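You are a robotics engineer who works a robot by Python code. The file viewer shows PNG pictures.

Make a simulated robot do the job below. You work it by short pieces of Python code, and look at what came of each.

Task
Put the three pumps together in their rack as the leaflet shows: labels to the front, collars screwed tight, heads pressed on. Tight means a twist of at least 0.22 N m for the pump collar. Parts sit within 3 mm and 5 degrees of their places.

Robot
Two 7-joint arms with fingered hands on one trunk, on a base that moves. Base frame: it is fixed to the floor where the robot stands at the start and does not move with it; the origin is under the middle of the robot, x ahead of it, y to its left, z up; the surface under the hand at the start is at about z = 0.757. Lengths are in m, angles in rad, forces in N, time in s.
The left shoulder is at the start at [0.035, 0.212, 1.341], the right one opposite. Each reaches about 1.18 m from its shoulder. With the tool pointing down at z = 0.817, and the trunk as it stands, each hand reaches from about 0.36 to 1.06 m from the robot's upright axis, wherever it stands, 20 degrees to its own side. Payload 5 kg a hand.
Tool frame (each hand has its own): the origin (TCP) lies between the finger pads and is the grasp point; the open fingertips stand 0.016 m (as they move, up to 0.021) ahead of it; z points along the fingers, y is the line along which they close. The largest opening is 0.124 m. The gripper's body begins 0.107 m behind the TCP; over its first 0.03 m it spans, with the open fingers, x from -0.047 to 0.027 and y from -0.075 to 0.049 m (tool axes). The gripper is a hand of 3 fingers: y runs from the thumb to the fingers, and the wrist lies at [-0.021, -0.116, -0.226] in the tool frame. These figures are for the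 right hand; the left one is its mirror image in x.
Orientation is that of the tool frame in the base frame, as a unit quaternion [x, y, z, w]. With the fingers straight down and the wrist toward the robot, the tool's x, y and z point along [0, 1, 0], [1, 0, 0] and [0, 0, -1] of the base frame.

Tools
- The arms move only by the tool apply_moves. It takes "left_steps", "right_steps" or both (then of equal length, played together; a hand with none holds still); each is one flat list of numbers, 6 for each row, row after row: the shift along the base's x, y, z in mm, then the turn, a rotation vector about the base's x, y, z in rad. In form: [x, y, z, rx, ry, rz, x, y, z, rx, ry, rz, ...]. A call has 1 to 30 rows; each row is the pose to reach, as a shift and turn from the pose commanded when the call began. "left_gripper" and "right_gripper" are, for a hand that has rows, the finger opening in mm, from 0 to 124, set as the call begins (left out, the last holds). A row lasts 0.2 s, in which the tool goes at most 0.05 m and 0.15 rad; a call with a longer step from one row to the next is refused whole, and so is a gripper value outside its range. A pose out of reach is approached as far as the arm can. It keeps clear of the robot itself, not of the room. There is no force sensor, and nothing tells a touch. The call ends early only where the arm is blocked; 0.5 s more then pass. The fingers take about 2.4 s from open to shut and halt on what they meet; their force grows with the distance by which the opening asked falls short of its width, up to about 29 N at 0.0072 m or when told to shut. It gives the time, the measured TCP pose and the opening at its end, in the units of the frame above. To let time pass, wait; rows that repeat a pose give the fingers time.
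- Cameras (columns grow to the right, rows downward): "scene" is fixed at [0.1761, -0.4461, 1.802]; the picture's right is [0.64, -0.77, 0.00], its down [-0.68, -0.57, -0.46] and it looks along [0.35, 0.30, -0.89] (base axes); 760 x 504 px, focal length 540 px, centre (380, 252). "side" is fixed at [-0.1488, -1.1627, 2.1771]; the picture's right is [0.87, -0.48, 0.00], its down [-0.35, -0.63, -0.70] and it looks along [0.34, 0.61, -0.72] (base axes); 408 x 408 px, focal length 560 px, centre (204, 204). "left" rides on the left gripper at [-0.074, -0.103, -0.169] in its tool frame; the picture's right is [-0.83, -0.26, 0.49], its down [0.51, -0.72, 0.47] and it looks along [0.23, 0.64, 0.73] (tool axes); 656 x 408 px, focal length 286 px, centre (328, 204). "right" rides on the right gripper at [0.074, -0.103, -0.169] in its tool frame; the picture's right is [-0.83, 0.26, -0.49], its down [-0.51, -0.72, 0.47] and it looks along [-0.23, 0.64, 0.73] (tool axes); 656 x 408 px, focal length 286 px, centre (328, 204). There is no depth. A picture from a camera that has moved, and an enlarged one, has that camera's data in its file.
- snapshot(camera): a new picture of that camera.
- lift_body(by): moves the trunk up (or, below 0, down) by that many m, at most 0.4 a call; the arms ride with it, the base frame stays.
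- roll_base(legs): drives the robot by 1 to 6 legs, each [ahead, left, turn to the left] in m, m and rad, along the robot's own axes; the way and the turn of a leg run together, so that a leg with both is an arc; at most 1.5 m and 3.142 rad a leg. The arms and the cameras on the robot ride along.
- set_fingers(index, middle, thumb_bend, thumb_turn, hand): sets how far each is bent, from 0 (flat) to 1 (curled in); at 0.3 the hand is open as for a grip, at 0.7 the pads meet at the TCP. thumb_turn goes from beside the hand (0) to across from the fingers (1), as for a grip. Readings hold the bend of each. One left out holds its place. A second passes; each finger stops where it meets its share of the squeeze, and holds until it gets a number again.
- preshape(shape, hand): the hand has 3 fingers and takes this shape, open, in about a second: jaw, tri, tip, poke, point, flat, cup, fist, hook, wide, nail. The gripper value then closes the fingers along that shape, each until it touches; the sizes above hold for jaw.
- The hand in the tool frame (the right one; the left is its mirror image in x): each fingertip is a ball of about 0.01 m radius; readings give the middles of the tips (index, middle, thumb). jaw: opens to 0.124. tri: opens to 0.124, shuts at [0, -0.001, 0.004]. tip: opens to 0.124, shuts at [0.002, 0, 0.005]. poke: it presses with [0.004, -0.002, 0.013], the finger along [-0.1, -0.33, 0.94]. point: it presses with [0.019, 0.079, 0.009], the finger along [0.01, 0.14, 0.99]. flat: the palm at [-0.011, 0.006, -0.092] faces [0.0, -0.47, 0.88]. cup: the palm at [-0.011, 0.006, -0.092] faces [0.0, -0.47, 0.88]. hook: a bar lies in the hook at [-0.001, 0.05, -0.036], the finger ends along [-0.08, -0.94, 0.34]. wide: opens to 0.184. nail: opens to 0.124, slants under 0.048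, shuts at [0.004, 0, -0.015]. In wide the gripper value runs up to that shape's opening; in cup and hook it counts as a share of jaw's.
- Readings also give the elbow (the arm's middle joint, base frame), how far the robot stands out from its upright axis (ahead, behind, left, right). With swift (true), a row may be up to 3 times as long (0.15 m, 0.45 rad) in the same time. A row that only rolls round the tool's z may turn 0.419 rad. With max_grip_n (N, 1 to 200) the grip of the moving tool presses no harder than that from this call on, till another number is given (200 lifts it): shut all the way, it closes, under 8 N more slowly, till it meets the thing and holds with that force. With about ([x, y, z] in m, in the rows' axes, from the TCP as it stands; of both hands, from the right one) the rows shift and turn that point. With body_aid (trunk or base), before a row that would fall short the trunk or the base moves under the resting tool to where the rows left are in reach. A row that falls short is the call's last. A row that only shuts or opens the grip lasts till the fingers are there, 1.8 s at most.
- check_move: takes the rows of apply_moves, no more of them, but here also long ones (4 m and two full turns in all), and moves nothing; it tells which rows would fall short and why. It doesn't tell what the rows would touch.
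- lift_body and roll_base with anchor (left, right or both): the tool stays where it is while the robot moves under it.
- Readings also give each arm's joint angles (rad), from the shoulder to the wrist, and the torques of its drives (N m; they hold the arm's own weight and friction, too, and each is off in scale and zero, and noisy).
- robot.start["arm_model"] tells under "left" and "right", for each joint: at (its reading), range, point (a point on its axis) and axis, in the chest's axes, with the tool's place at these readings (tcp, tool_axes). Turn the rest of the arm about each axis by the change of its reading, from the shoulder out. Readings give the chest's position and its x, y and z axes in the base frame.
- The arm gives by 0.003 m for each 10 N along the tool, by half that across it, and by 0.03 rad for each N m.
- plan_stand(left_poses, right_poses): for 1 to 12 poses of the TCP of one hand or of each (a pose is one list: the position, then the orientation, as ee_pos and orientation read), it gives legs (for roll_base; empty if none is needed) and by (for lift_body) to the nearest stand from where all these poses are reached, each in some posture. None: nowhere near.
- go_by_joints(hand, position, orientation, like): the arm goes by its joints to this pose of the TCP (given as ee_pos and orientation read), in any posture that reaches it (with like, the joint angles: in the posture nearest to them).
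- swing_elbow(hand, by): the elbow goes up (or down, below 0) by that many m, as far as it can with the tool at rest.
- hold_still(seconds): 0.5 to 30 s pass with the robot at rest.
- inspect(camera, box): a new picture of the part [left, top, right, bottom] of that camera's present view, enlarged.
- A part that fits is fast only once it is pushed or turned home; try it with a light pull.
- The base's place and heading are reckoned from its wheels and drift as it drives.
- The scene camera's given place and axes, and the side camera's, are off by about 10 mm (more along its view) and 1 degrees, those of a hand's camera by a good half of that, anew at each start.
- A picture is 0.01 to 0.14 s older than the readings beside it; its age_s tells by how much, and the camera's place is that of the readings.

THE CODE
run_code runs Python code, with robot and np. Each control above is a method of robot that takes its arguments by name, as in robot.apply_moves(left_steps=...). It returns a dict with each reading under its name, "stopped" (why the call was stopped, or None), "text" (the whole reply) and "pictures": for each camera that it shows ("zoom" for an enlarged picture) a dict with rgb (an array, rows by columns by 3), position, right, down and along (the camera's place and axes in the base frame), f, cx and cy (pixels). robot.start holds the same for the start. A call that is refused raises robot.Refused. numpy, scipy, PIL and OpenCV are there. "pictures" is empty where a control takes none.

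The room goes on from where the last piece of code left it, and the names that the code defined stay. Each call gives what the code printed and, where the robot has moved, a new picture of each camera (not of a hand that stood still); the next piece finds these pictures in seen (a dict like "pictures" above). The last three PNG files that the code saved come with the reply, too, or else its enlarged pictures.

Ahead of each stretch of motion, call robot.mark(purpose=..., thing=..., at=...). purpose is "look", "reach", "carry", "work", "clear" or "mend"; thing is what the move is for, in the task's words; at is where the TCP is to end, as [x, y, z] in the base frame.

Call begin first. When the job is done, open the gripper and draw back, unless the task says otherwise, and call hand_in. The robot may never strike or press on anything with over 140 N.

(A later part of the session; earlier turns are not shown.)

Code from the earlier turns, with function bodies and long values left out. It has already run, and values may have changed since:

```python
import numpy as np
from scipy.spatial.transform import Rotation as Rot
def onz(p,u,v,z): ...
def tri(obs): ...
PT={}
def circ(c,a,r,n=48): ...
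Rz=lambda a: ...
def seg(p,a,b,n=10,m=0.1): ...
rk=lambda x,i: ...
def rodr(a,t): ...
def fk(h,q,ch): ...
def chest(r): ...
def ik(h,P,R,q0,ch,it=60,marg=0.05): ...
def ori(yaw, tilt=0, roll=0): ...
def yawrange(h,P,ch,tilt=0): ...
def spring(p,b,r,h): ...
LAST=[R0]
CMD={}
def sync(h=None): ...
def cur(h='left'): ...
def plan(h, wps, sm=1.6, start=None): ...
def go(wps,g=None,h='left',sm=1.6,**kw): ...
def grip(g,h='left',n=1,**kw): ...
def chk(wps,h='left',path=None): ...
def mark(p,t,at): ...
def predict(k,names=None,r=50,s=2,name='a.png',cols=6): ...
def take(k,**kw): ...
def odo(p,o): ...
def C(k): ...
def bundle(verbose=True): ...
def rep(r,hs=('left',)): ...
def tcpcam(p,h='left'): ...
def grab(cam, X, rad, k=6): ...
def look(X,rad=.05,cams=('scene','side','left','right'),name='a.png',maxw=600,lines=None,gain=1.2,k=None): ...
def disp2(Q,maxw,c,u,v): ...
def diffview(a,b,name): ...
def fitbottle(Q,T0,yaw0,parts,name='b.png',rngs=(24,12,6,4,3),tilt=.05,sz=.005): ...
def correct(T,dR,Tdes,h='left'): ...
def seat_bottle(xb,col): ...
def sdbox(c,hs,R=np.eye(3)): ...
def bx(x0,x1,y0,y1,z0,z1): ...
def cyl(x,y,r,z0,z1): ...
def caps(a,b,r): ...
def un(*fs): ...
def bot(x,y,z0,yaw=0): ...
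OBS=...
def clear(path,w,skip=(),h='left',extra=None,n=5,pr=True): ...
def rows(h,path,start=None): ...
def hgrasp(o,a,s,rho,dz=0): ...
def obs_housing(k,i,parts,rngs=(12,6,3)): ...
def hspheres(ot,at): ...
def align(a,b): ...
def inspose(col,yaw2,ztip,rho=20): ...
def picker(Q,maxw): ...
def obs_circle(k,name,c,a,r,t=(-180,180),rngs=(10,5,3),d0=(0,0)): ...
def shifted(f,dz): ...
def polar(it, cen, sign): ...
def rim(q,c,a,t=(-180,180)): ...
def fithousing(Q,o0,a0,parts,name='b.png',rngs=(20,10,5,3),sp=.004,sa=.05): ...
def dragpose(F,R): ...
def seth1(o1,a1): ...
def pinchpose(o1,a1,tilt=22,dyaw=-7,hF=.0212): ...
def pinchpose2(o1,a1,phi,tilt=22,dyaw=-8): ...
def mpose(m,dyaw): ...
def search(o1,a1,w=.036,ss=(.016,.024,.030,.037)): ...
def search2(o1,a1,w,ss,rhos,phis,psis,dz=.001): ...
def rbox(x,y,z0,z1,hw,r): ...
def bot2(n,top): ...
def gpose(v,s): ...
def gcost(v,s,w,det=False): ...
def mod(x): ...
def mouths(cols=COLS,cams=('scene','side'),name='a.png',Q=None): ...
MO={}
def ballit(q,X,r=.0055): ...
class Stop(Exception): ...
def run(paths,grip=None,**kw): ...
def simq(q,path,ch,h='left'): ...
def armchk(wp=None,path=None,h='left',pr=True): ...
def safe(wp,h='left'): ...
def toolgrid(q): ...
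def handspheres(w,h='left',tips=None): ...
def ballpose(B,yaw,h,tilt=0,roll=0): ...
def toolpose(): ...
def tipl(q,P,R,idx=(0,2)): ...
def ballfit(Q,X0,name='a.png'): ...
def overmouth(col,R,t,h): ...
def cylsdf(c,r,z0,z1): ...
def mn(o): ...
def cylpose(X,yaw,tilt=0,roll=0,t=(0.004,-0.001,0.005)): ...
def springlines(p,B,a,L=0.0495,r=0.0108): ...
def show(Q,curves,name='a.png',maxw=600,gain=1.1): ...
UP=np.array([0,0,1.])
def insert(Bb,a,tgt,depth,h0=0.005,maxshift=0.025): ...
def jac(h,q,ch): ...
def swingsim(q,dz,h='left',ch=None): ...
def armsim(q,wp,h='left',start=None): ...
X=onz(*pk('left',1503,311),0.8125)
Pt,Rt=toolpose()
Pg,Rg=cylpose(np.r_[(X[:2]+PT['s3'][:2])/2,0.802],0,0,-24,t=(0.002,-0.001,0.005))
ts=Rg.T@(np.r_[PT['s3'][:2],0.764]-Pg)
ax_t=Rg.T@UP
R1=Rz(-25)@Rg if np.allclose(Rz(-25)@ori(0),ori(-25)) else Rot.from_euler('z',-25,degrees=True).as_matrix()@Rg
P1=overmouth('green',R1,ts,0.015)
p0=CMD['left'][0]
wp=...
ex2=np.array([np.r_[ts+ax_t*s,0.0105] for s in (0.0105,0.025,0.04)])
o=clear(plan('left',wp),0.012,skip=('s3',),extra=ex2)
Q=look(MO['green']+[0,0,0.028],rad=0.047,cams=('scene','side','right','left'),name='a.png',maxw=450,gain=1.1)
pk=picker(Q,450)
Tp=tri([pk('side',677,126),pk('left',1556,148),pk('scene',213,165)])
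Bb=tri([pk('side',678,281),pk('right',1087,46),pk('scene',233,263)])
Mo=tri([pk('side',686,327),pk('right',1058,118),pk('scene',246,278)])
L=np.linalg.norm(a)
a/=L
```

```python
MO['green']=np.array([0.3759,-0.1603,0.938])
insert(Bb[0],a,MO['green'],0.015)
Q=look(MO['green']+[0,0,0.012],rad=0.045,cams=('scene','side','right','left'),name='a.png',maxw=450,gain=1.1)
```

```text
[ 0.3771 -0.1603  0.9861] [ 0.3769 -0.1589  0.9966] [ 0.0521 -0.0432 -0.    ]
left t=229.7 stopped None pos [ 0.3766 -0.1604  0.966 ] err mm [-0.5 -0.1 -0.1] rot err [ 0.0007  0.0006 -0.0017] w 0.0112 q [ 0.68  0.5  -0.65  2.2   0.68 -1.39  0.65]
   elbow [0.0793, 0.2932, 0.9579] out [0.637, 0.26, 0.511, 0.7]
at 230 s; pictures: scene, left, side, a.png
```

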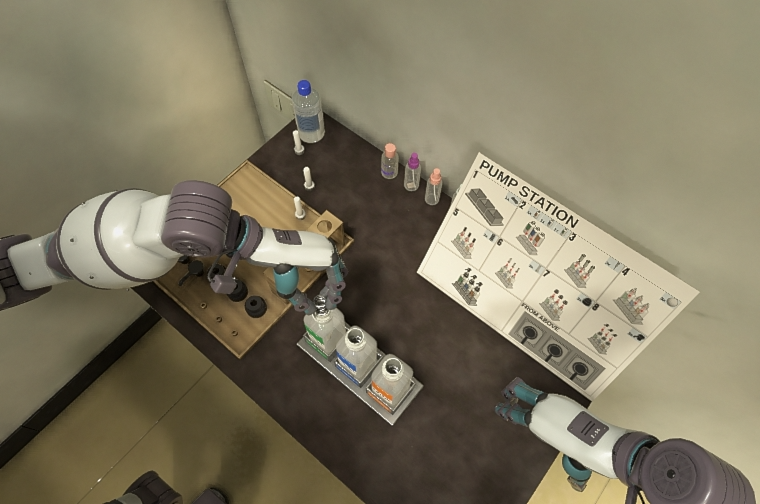

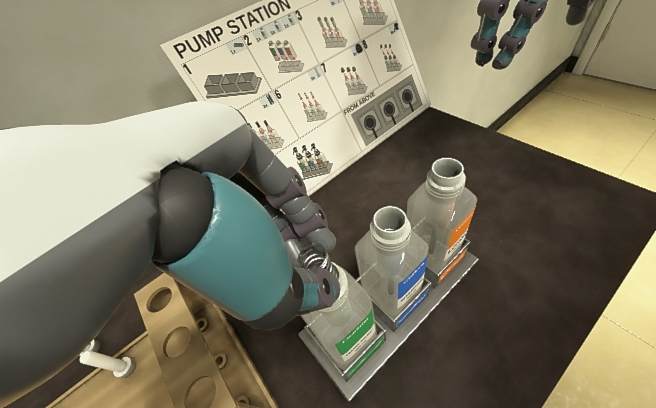

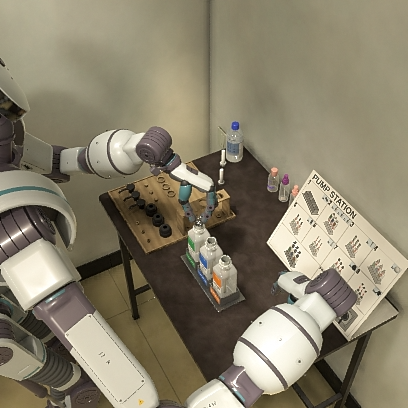

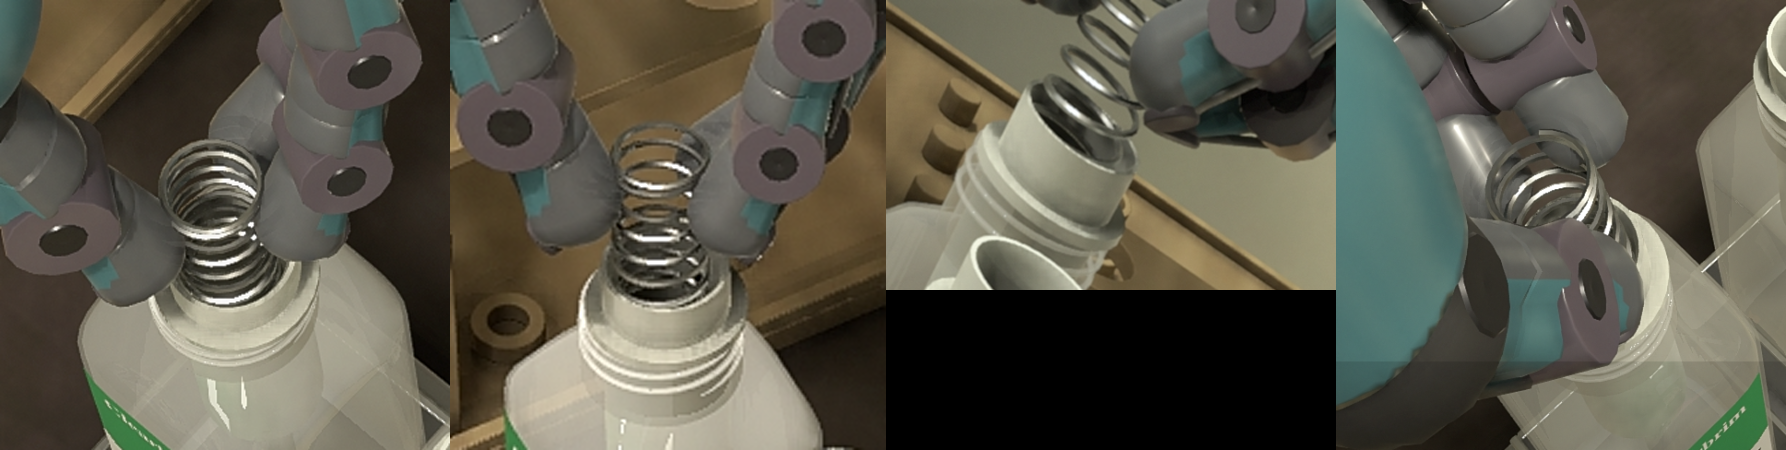

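```python
mark('clear','spring',CMD['left'][0]+[0,0,0.03])
grip(36)
for k in ['p1','p2','p3']:
    z1=PT[k][2]; OBS[k]=(lambda f,g:(lambda X:np.minimum(f(X),g(X))))(cylsdf(PT[k],0.0062,z1-0.07,z1),cylsdf(PT[k],0.011,z1-0.07,z1-0.059))
r=LAST[0]; q=np.array(r['left_joint angles']); ch=chest(r); p0=CMD['left'][0]
for k,sk in [('p3',('p3',)),('p2',('p3','p2')),('p1',('p3','p2','p1'))]:
  for yaw in (0,-20,-40,-60,-80):
    P,R=cylpose(PT[k]-[0,0,0.011],yaw)
    print(k,yaw,end=' '); clear([(P,R),(P+[0,0,0.02],R),(P+[0,0,0.04],R),(P+[0,0,0.07],R)],0.036,skip=sk,n=3)
    armchk([(p0+[0,0,0.03],None,0.02),(P+[0,0,0.10],R,0.04),(P,R)])
```

```text
left t=231.2 stopped None pos [ 0.3767 -0.1607  0.9665] err mm [-0.4 -0.4  0.4] rot err [ 0.0007  0.0006 -0.0017] w 0.0352 q [ 0.68  0.5  -0.65  2.2   0.68 -1.39  0.65]
   elbow [0.0793, 0.2932, 0.9579] out [0.637, 0.26, 0.511, 0.7]
p3 0 clear: p2 22mm(row0,s17), rim 43mm(row0,s0), tray 48mm(row0,s0)
arm: ok True elbow ymax 0.352 end [0.07 0.34 0.99] forearm [('hd2', 132), ('hd1', 133)] q [ 0.69  0.62 -0.61  1.8   0.36 -1.26  0.67]
p3 -20 clear: p2 35mm(row0,s17), rim 43mm(row0,s0), stand 47mm(row0,s8)
arm: ok True elbow ymax 0.376 end [0.07 0.36 1.01] forearm [('hd1', 139), ('hd2', 141)] q [ 0.71  0.67 -0.61  1.76  0.63 -1.11  0.28]
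p3 -40 clear: stand 31mm(row0,s8), rim 43mm(row0,s13), tray 48mm(row0,s0)
arm: ok True elbow ymax 0.388 end [0.08 0.38 1.02] forearm [('hd1', 146), ('hd2', 150)] q [ 0.75  0.7  -0.63  1.69  0.94 -1.06 -0.17]
p3 -60 clear: stand 22mm(row0,s8), rim 43mm(row0,s13), tray 48mm(row0,s0)
arm: ok True elbow ymax 0.388 end [0.1  0.37 1.03] forearm [('hd1', 152), ('hd2', 158)] q [ 0.82  0.69 -0.65  1.58  1.22 -1.12 -0.62]
p3 -80 clear: stand 15mm(row0,s21), rim 43mm(row0,s13), tray 48mm(row0,s0)
arm: ok True elbow ymax 0.377 end [0.13 0.36 1.04] forearm [('water', 136), ('hd1', 160)] q [ 0.9   0.66 -0.68  1.45  1.4  -1.28 -1.02]
p2 0 clear: rim 41mm(row0,s26), tray 45mm(row0,s26), table 50mm(row0,s0)
arm: ok True elbow ymax 0.345 end [0.11 0.33 1.  ] forearm [('hd1', 133), ('hd2', 135)] q [ 0.79  0.59 -0.6   1.59  0.43 -1.17  0.55]
p2 -20 clear: rim 41mm(row0,s26), tray 45mm(row0,s26), table 50mm(row0,s0)
arm: ok True elbow ymax 0.364 end [0.11 0.35 1.02] forearm [('hd1', 141), ('hd2', 146)] q [ 0.81  0.63 -0.6   1.54  0.72 -1.05  0.13]
p2 -40 clear: rim 42mm(row0,s26), tray 47mm(row0,s26), table 50mm(row0,s0)
arm: ok True elbow ymax 0.372 end [0.12 0.35 1.03] forearm [('water', 134), ('hd1', 151)] q [ 0.86  0.64 -0.61  1.44  1.03 -1.04 -0.35]
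p2 -60 clear: rim 45mm(row0,s26), tray 49mm(row0,s26), table 50mm(row0,s0)
arm: ok True elbow ymax 0.370 end [0.15 0.34 1.05] forearm [('water', 108), ('table', 161)] q [ 0.93  0.62 -0.63  1.31  1.28 -1.15 -0.81]
p2 -80 clear: rim 49mm(row0,s26), table 50mm(row0,s0), tray 53mm(row0,s0)
arm: ok True elbow ymax 0.364 end [0.18 0.32 1.06] forearm [('water', 84), ('wall', 135)] q [ 1.02  0.58 -0.67  1.15  1.43 -1.33 -1.2 ]
p1 0 clear: water -51mm(row0,s20), table 49mm(row0,s0), wall 64mm(row0,s21)
arm: ok True elbow ymax 0.361 end [0.13 0.34 1.03] forearm [('water', 116), ('hd1', 150)] q [ 0.87  0.6  -0.55  1.36  0.56 -1.06  0.36]
p1 -20 clear: water -31mm(row0,s19), table 49mm(row0,s0), wall 63mm(row0,s21)
arm: ok True elbow ymax 0.373 end [0.14 0.35 1.04] forearm [('water', 111), ('table', 161)] q [ 0.91  0.63 -0.56  1.28  0.87 -0.99 -0.12]
p1 -40 clear: water -15mm(row0,s15), table 49mm(row0,s0), wall 70mm(row0,s21)
arm: ok True elbow ymax 0.377 end [0.16 0.34 1.06] forearm [('water', 103), ('wall', 149)] q [ 0.97  0.62 -0.56  1.15  1.16 -1.06 -0.62]
p1 -60 clear: water -9mm(row0,s51), table 49mm(row0,s0), wall 84mm(row0,s21)
arm: ok True elbow ymax 0.375 end [0.19 0.33 1.08] forearm [('water', 93), ('wall', 115)] q [ 1.06  0.57 -0.59  0.97  1.35 -1.21 -1.08]
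p1 -80 clear: water -3mm(row0,s51), table 49mm(row0,s0), wall 78mm(row0,s56)
arm: ok True elbow ymax 0.371 end [0.24 0.29 1.11] forearm [('wall', 75), ('water', 82)] q [ 1.19  0.51 -0.65  0.73  1.45 -1.4  -1.49]
at 231 s; pictures: scene, left, side
```

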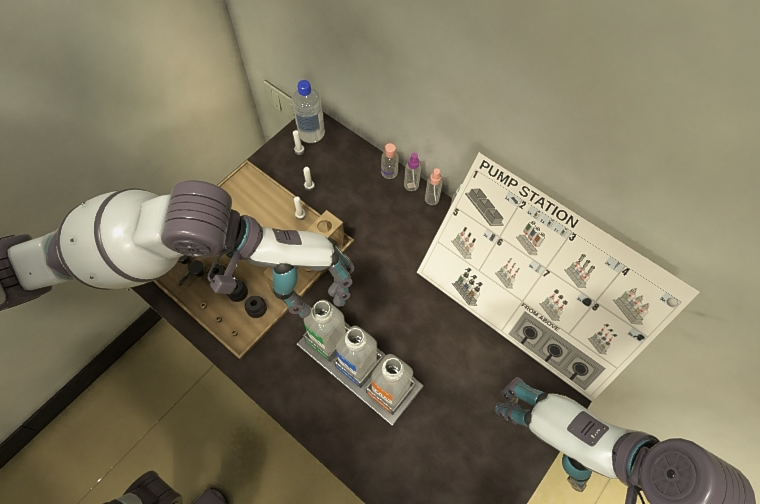

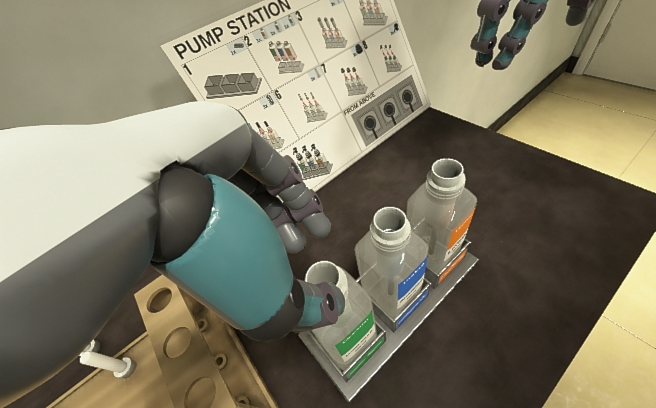

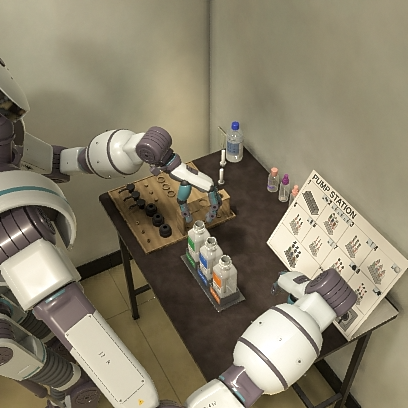

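```python
Pg,Rg=cylpose(PT['p3']-[0,0,0.011],-25,t=(0.0035,0.0,0.005))
wp=[(p0+[0,0,0.025],None,0.025),(np.array([0.45,-0.05,0.97]),ori(-25,0,-10),0.045),(Pg+[-0.005,-0.005,0.075],Rg,0.04),(Pg+[0,0,0.032],Rg,0.025)]
safe(wp); o=clear(plan('left',wp),0.036); assert o[0][0]>0.006
mark('reach','piston',Pg)
go(wp)
Q=look(PT['p3']-[0,0,0.015],rad=0.05,cams=('scene','side','left'),name='a.png',maxw=600,gain=1.0)
Q2=look(MO['blue']+[0,0,-0.01],rad=0.11,cams=('scene',),name='b.png',maxw=900,gain=1.4)
```

```text
arm: ok True elbow ymax 0.379 end [0.08 0.38 1.02] forearm [('table', 161), ('hd1', 163)] q [ 0.74  0.7  -0.6   1.79  0.73 -1.14  0.19]
clear: green 19mm(row0,s13), p3 22mm(row11,s26), h_green 22mm(row0,s13), blue 45mm(row0,s0), stand 47mm(row11,s4)
left t=234.0 stopped None pos [0.5472 0.0754 0.8588] err mm [ 1.4 -0.9 -0.1] rot err [ 0.0023  0.0038 -0.0028] w 0.0349 q [ 0.74  0.7  -0.6   1.78  0.73 -1.14  0.18]
   elbow [0.0797, 0.3735, 1.0207] out [0.785, 0.26, 0.6, 0.7]
at 234 s; pictures: scene, left, side, a.png, b.png
```

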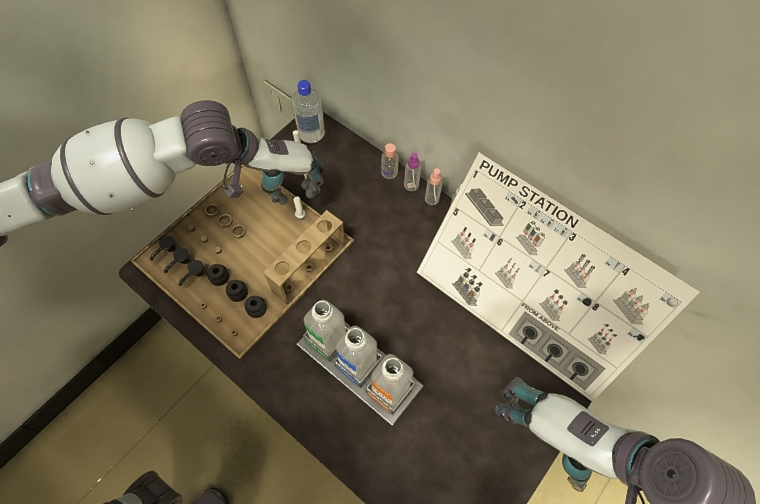

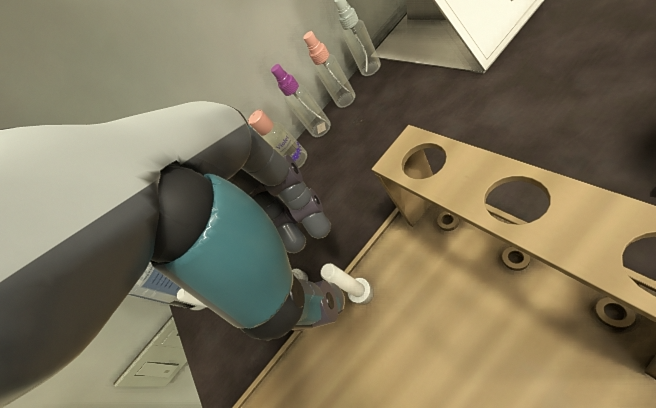

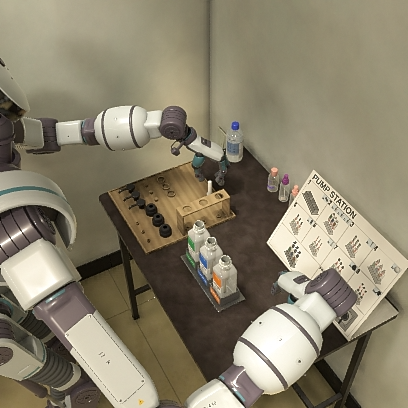

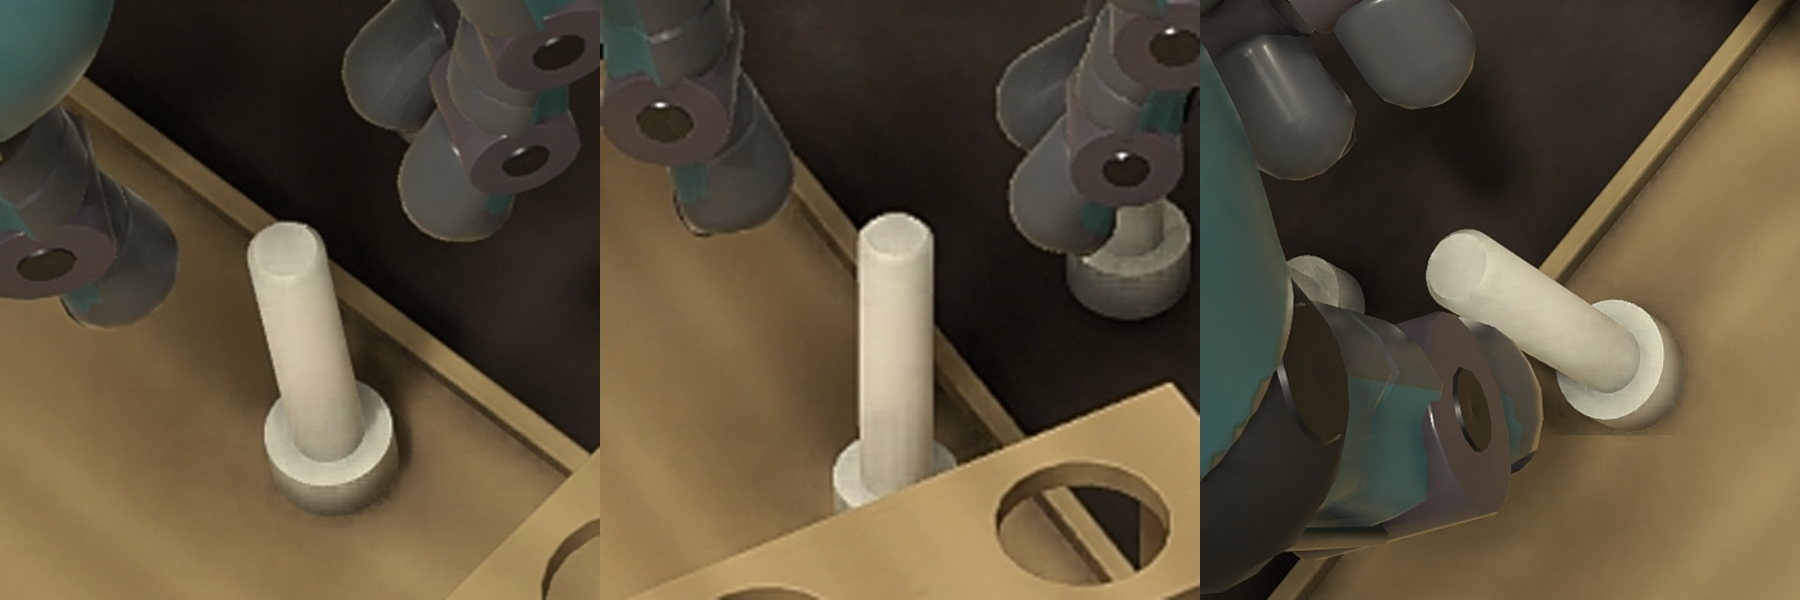

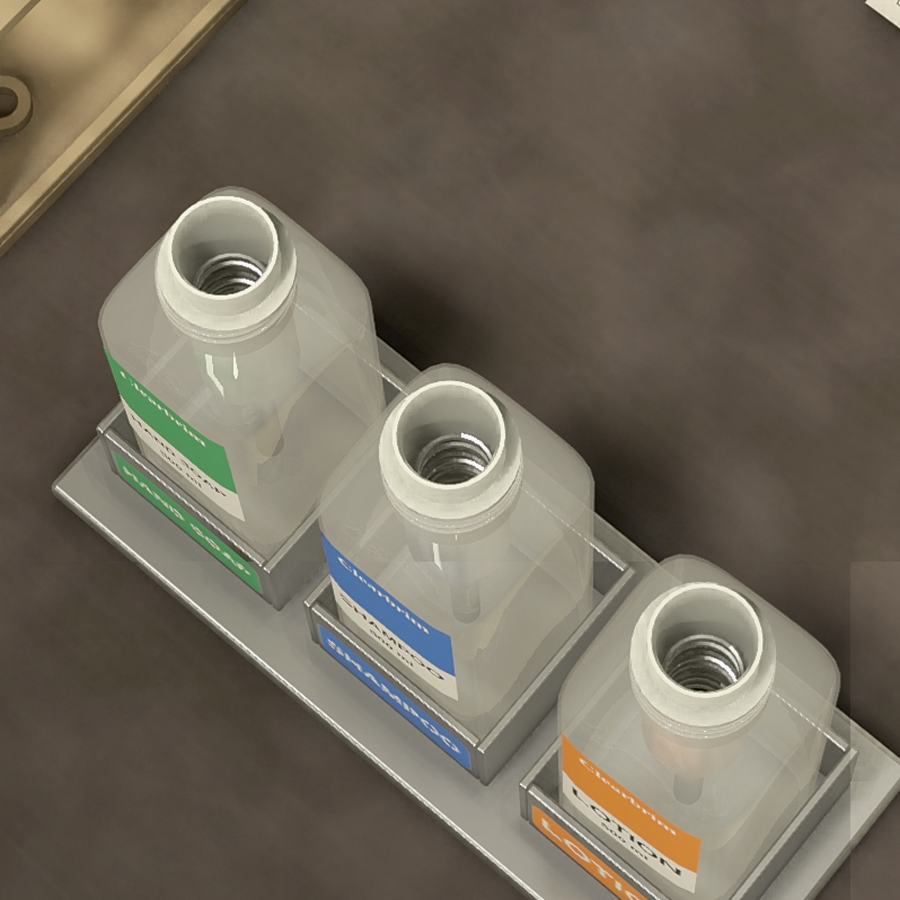

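```python
pk=picker(Q,600)
t=tri([pk('scene',287,249),pk('side',896,235),pk('left',1456,265)]); print(t,PT['p3'])
mouths(name='b.png')
Pt,Rt=toolpose(); e=Pt-CMD['left'][0]; print(e)
Pg,Rg=cylpose(np.r_[t[0][:2],0.822],-25,t=(0.0035,0.0,0.005))
go([(Pg,Rg,0.012)])
grip(0,max_grip_n=8)
print(LAST[0]['left_fingertips'])
mark('carry','piston (to orange bottle housing)',MO['orange']+[0,0,0.035])
go([(Pg+[0,0,0.02],Rg,0.01)])
print(LAST[0]['left_fingertips'])
Q=look(PT['p3']-[0,0,0.005],rad=0.05,cams=('scene','side','left'),name='a.png',maxw=600,gain=1.0)
```

```text
(array([0.5464, 0.0782, 0.8354]), [np.float64(0.00017592384106292818), np.float64(0.00013117053841373905), np.float64(6.0387732468175864e-05)]) [0.5473 0.0795 0.8329]
 fit: n=360/360 med=0.22px inl=0.99
{'green': array([ 0.3755, -0.1605,  0.9382]), 'blue': array([ 0.3747, -0.2354,  0.938 ]), 'orange': array([ 0.3752, -0.3152,  0.9378])}
[ 0.0005 -0.0003 -0.0004]
left t=235.3 stopped None pos [0.5452 0.075  0.8262] err mm [ 0.2 -0.1 -0.8] rot err [ 0.0023  0.0038 -0.0028] w 0.0349 q [ 0.72  0.68 -0.61  1.74  0.71 -1.09  0.17]
   elbow [0.0706, 0.3659, 1.0096] out [0.784, 0.26, 0.594, 0.7]
left t=237.4 stopped None pos [0.5453 0.0751 0.8266] err mm [ 0.3  0.  -0.4] rot err [ 0.0023  0.0038 -0.0028] w 0.0038 q [ 0.72  0.68 -0.61  1.74  0.7  -1.09  0.17]
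   elbow [0.0706, 0.3659, 1.0096] out [0.772, 0.26, 0.594, 0.7]
[[-0.0081, 0.0089, 0.0046], [0.016, 0.0089, 0.0045], [0.0003, -0.0139, 0.0032]]
left t=238.7 stopped None pos [0.5474 0.0757 0.8463] err mm [ 2.4  0.6 -0.7] rot err [ 0.0023  0.0038 -0.0028] w 0.0039 q [ 0.73  0.69 -0.61  1.77  0.72 -1.12  0.18]
   elbow [0.0741, 0.3721, 1.0137] out [0.772, 0.26, 0.597, 0.7]
[[-0.0081, 0.0089, 0.0046], [0.016, 0.0084, 0.0034], [0.0003, -0.0139, 0.0032]]
at 239 s; pictures: scene, left, side, b.png, a.png
```

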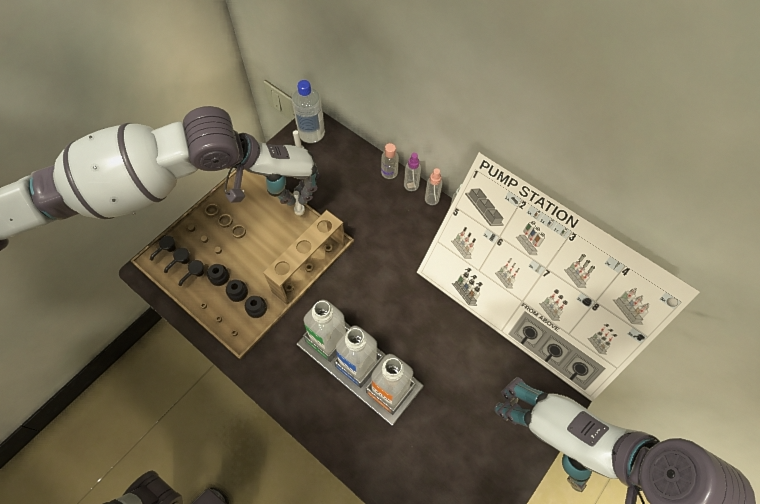

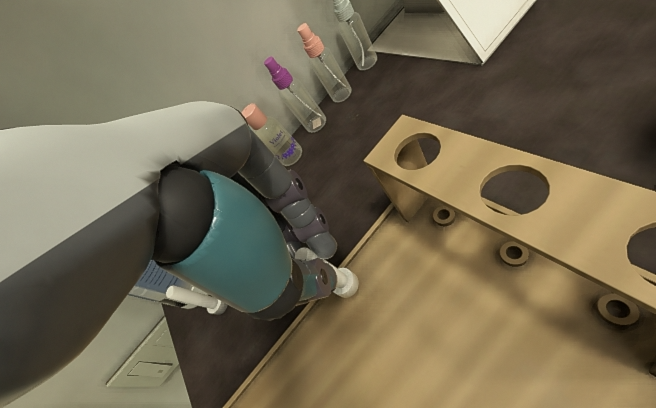

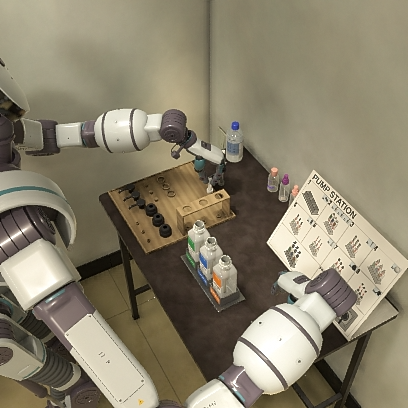

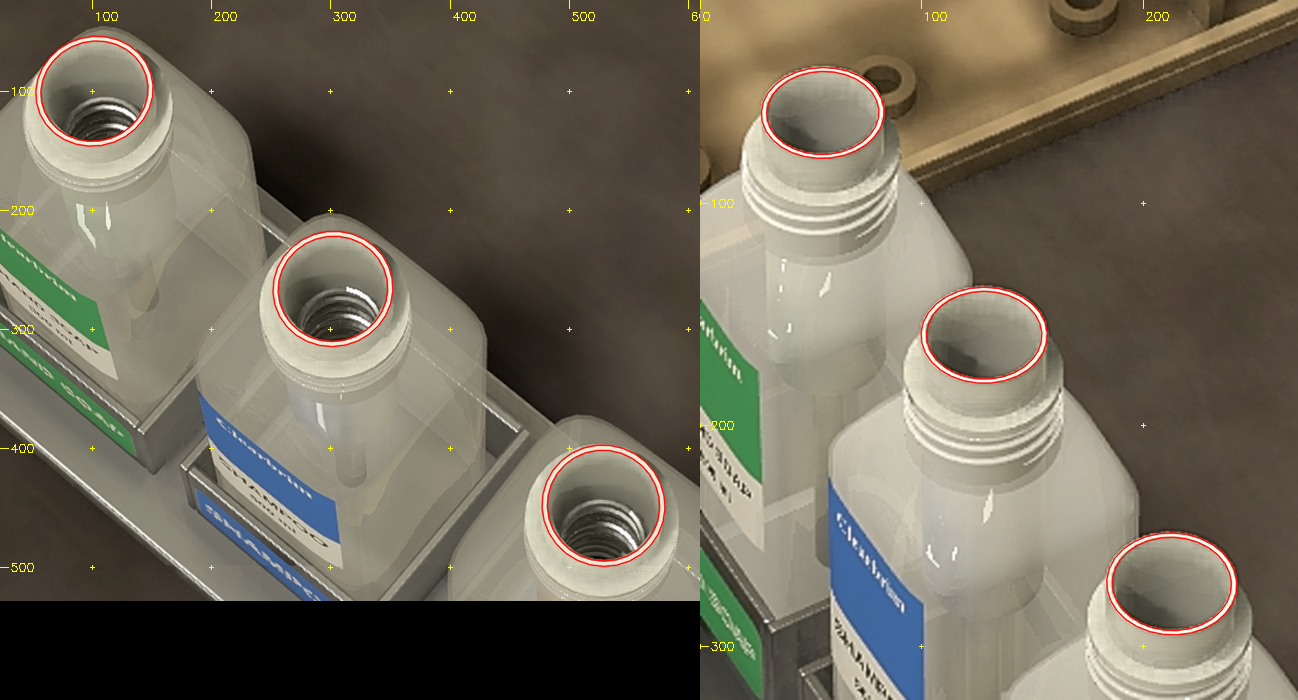

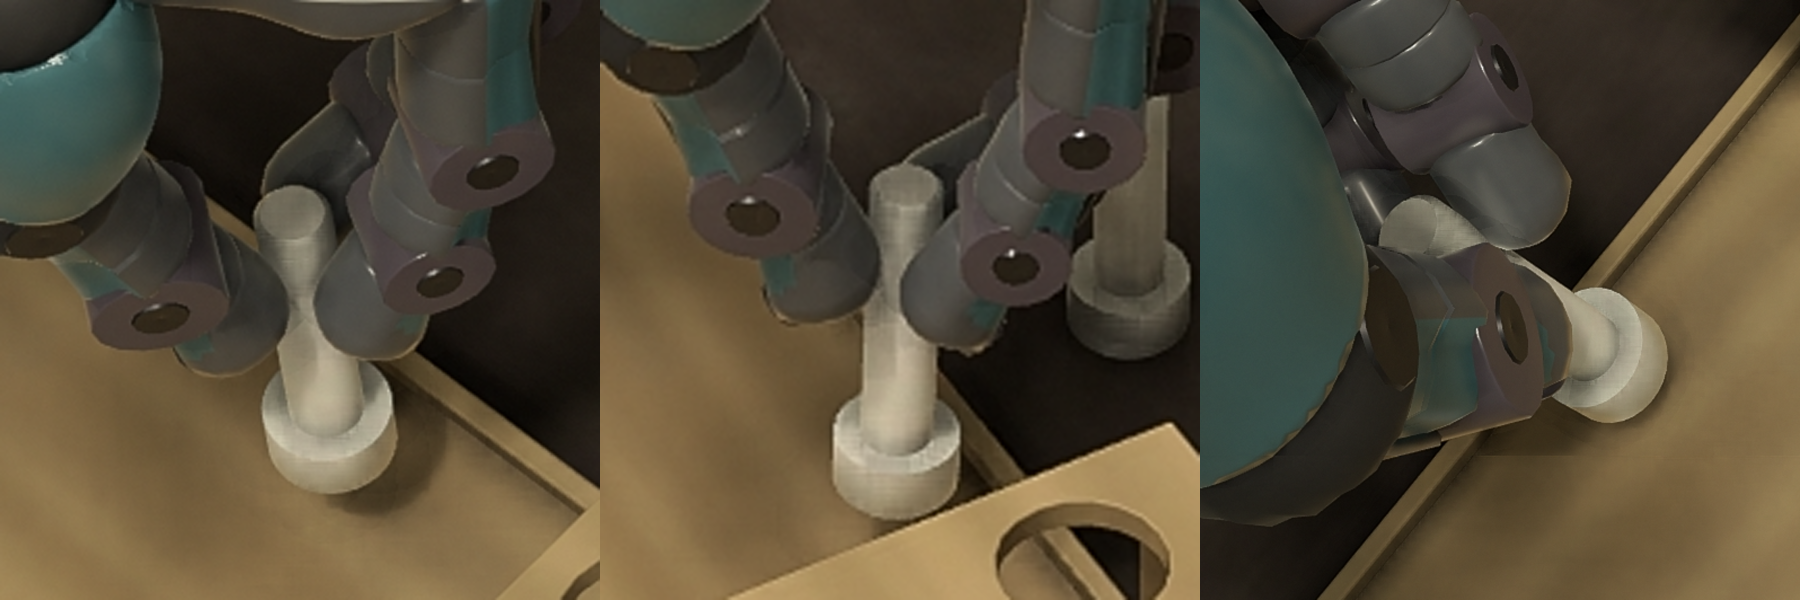

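```python
tp=np.array([0.004,0.0,0.063])
exp=np.array([[0.004,0,0.052,0.012],[0.004,0,0.03,0.007]])
R1=ori(-45)
P1=overmouth('orange',R1,tp,0.012)
p0=CMD['left'][0]
wp=[(p0+[0,0,0.035],None,0.025),(np.array([0.525,0.04,0.96]),None,0.04),(np.array([0.44,-0.14,1.04]),ori(-35),0.045),(P1+[0.01,0.03,0.02],R1,0.04),(P1,R1,0.02)]
safe(wp)
o=clear(plan('left',wp),0.004,skip=('p3',),extra=exp); assert o[0][0]>0.006
mark('carry','piston (to orange bottle housing)',P1-[0,0,0.04])
go(wp); del OBS['p3']
Q=look(MO['orange']+[0,0,0.036],rad=0.055,cams=('scene','side','right','left'),name='a.png',maxw=450,gain=1.0)
```

```text
arm: ok True elbow ymax 0.377 end [0.21 0.14 1.  ] forearm [('green', 136), ('h_green', 139)] q [ 1.    0.19 -0.98  2.06  0.54 -1.62  0.49]
clear: orange 10mm(row15,s59), h_orange 11mm(row15,s59), tray 27mm(row0,s59), rim 29mm(row0,s59), blue 34mm(row11,s59)
left t=242.4 stopped None pos [ 0.3719 -0.319   1.0121] err mm [-0.5 -1.  -0.7] rot err [ 0.      0.     -0.0014] w 0.0008 q [ 1.05  0.22 -1.02  2.06  0.57 -1.59  0.54]
   elbow [0.224, 0.1568, 1.0214] out [0.637, 0.26, 0.373, 0.7]
at 242 s; pictures: scene, left, side, a.png
```

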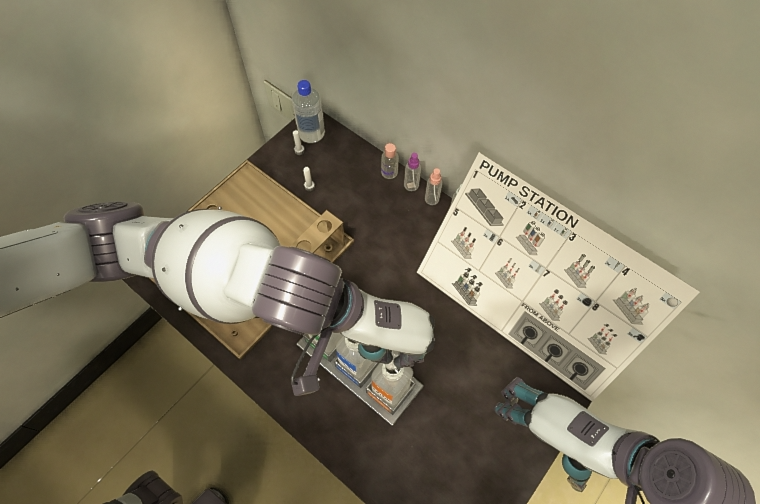

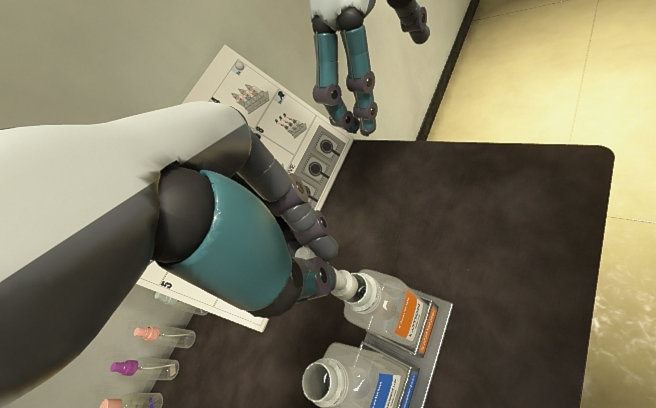

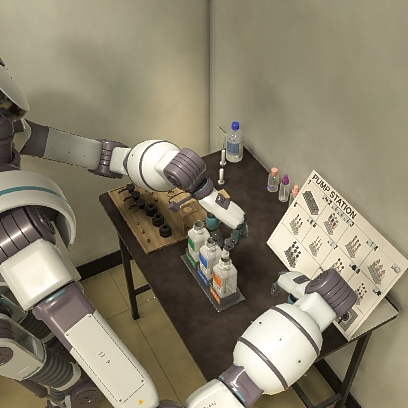

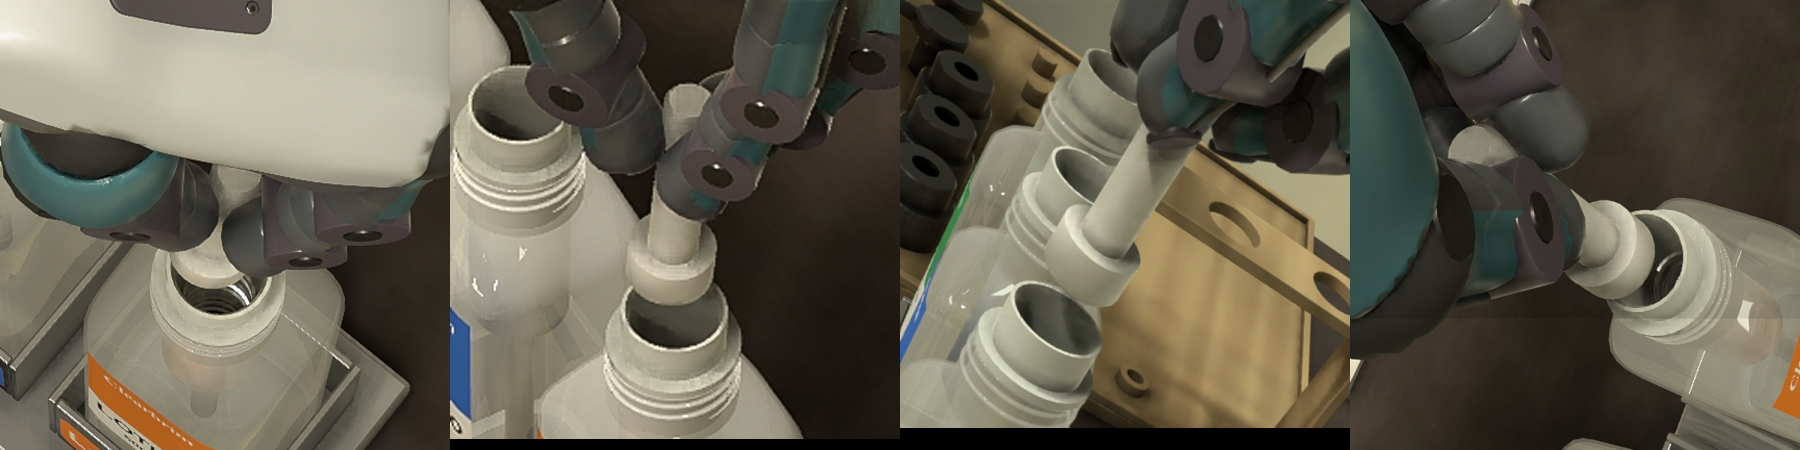

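```python
print(LAST[0]['left_fingertips'])
pk=picker(Q,450)
Tp=tri([pk('side',687,99),pk('left',1472,146),pk('scene',236,180)]); Ft=tri([pk('side',673,247),pk('right',1101,238),pk('left',1590,243)])
Mo=tri([pk('side',674,312),pk('right',1057,321),pk('scene',220,276)])
print(Tp,Ft,Mo,MO['orange']); a=Tp[0]-Ft[0]; L=np.linalg.norm(a); a/=L; print(a,L)
def pist(Ft,a): return [circ(Ft,a,0.011),circ(Ft-a*0.011,a,0.011),circ(Ft+a*0.060,a,0.005)]
show(Q,pist(Ft[0],a)+[circ(MO['orange'],UP,0.0138)],maxw=470,name='b.png')
```

```text
[[-0.0095, 0.0066, 0.0048], [0.0146, 0.0098, 0.0052], [-0.0005, -0.0132, 0.0037]]
(array([ 0.3746, -0.318 ,  1.0231]), [np.float64(0.0008394785145102915), np.float64(0.0005352203672994234), np.float64(0.0004237696178827556)]) (array([ 0.3752, -0.3137,  0.9624]), [np.float64(0.0005351570811555795), np.float64(0.000165563398169161), np.float64(0.0006130170817267963)]) (array([ 0.3743, -0.3167,  0.9386]), [np.float64(0.0004444663911430715), np.float64(0.001191948955939771), np.float64(0.0011902430234732517)]) [ 0.3752 -0.3152  0.9378]
[-0.0108 -0.0703  0.9975] 0.06081947382320419
at 242 s; pictures: b.png
```

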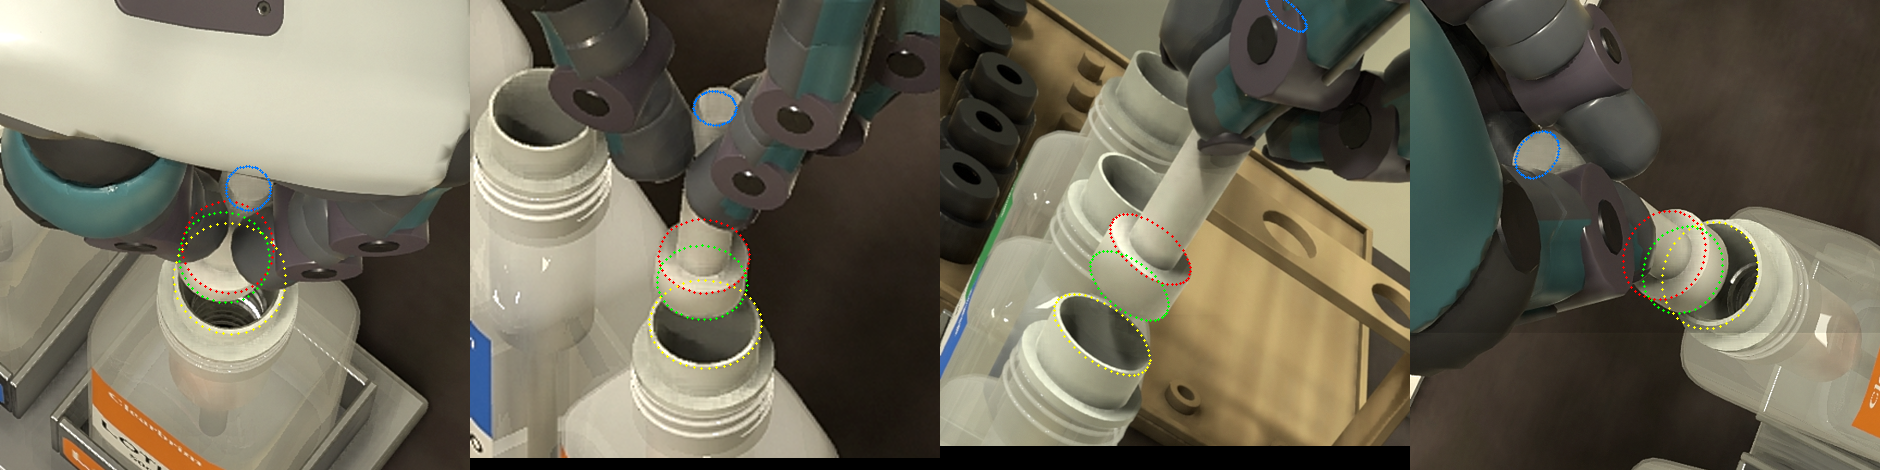

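```python
Bb=Ft[0]-a*0.011
insert(Bb,a,MO['orange']+[-0.0002,-0.0003,0],0.026,h0=0.004)
print(LAST[0]['left_fingertips'])
Q=look(MO['orange']+[0,0,0.015],rad=0.045,cams=('scene','side','right','left'),name='a.png',maxw=450,gain=1.0)
```

```text
[ 0.3727 -0.3163  1.0034] [ 0.3724 -0.318   1.0128] [-0.0704  0.0108  0.    ]
left t=244.0 stopped None pos [ 0.3727 -0.318   0.974 ] err mm [-0.  -1.7  0.6] rot err [ 0.0012 -0.0005  0.0013] w 0.0008 q [ 0.97  0.26 -1.02  2.05  0.54 -1.46  0.52]
   elbow [0.1962, 0.1747, 1.0001] out [0.637, 0.26, 0.39, 0.7]
[[-0.0095, 0.0066, 0.0048], [0.0146, 0.0098, 0.0052], [-0.0005, -0.0132, 0.0037]]
at 244 s; pictures: scene, left, side, a.png
```

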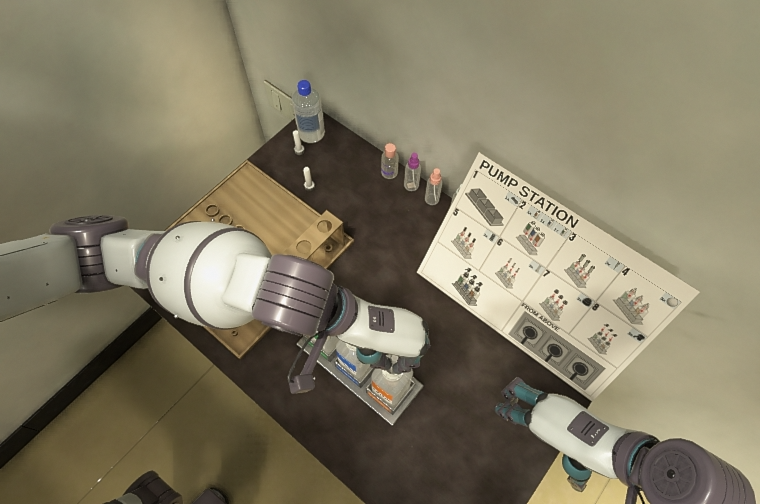

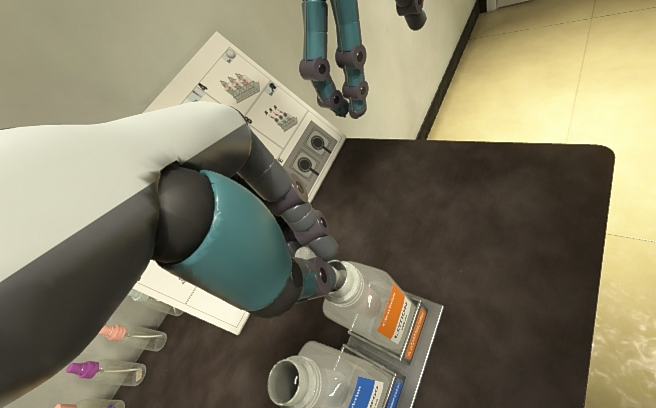

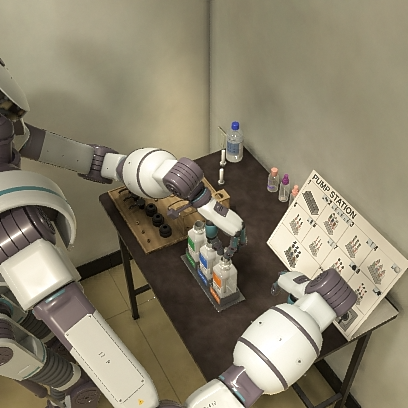

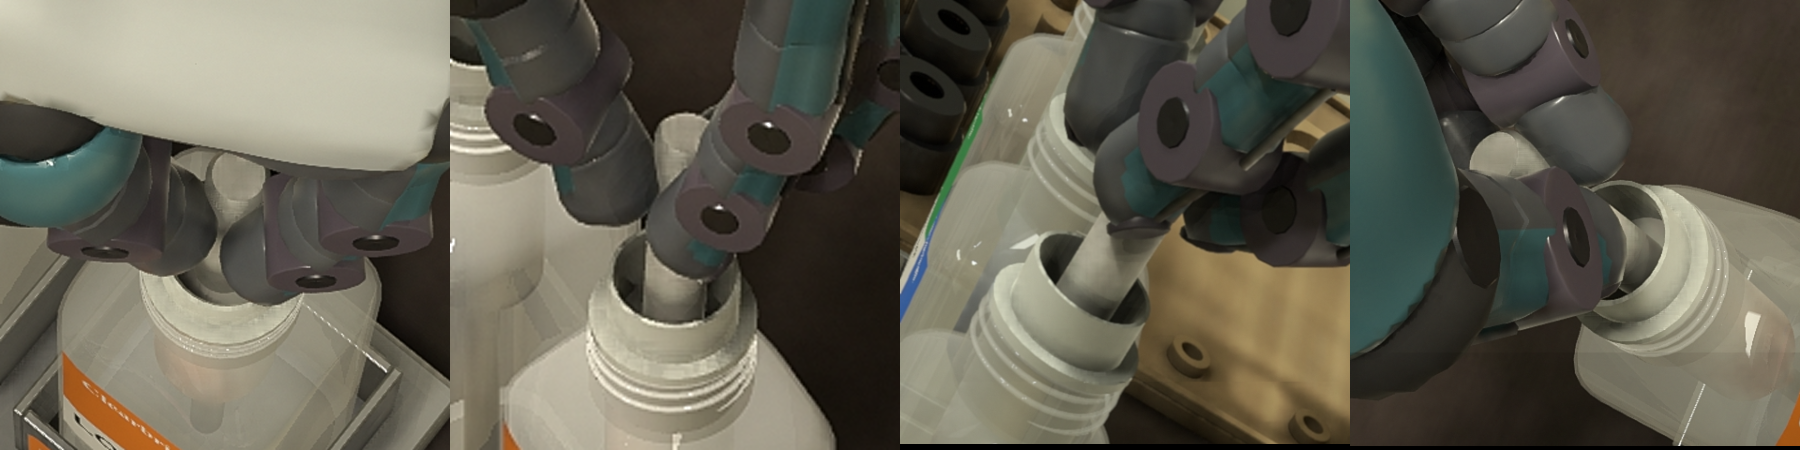

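```python
mark('clear','piston',CMD['left'][0]+[0,0,0.035])
grip(36)
OBS['st_orange']=cylsdf(MO['orange'],0.008,0.93,0.982)
p0=CMD['left'][0]
Pg,Rg=cylpose(PT['p2']-[0,0,0.013],-25,t=(0.0035,0.0,0.005))
wp=[(p0+[0,0,0.04],None,0.022),(np.array([0.48,-0.12,1.0]),ori(-35),0.048),(Pg+[-0.01,-0.02,0.085],Rg,0.048),(Pg+[0,0,0.034],Rg,0.025)]
safe(wp); o=clear(plan('left',wp),0.036); assert o[0][0]>0.004
mark('reach','piston',Pg)
go(wp)
Q=look(PT['p2']-[0,0,0.015],rad=0.05,cams=('scene','side','left'),name='a.png',maxw=600,gain=1.0)
Q2=look(MO['orange']+[0,0,0.015],rad=0.04,cams=('scene','side','right'),name='b.png',maxw=500,gain=1.0)
```

```text
left t=245.7 stopped None pos [ 0.3729 -0.3179  0.9741] err mm [ 0.2 -1.6  0.7] rot err [ 0.0012 -0.0005  0.0013] w 0.036 q [ 0.97  0.26 -1.02  2.05  0.54 -1.46  0.52]
   elbow [0.1962, 0.1747, 1.0001] out [0.637, 0.26, 0.39, 0.7]
arm: ok True elbow ymax 0.378 end [0.12 0.38 1.05] forearm [('green', 128), ('h_green', 131)] q [ 0.89  0.71 -0.7   1.56  0.85 -1.04  0.08]
clear: st_orange 11mm(row0,s26), p2 22mm(row15,s26), orange 29mm(row0,s26), h_orange 31mm(row0,s26), blue 48mm(row0,s26)
left t=249.5 stopped None pos [0.6187 0.1155 0.8534] err mm [ 1.8 -0.9  0.5] rot err [ 0.0012  0.0055 -0.0028] w 0.036 q [ 0.89  0.7  -0.69  1.56  0.85 -1.04  0.08]
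   elbow [0.122, 0.3714, 1.0498] out [0.856, 0.26, 0.599, 0.7]
at 250 s; pictures: scene, left, side, a.png, b.png
```

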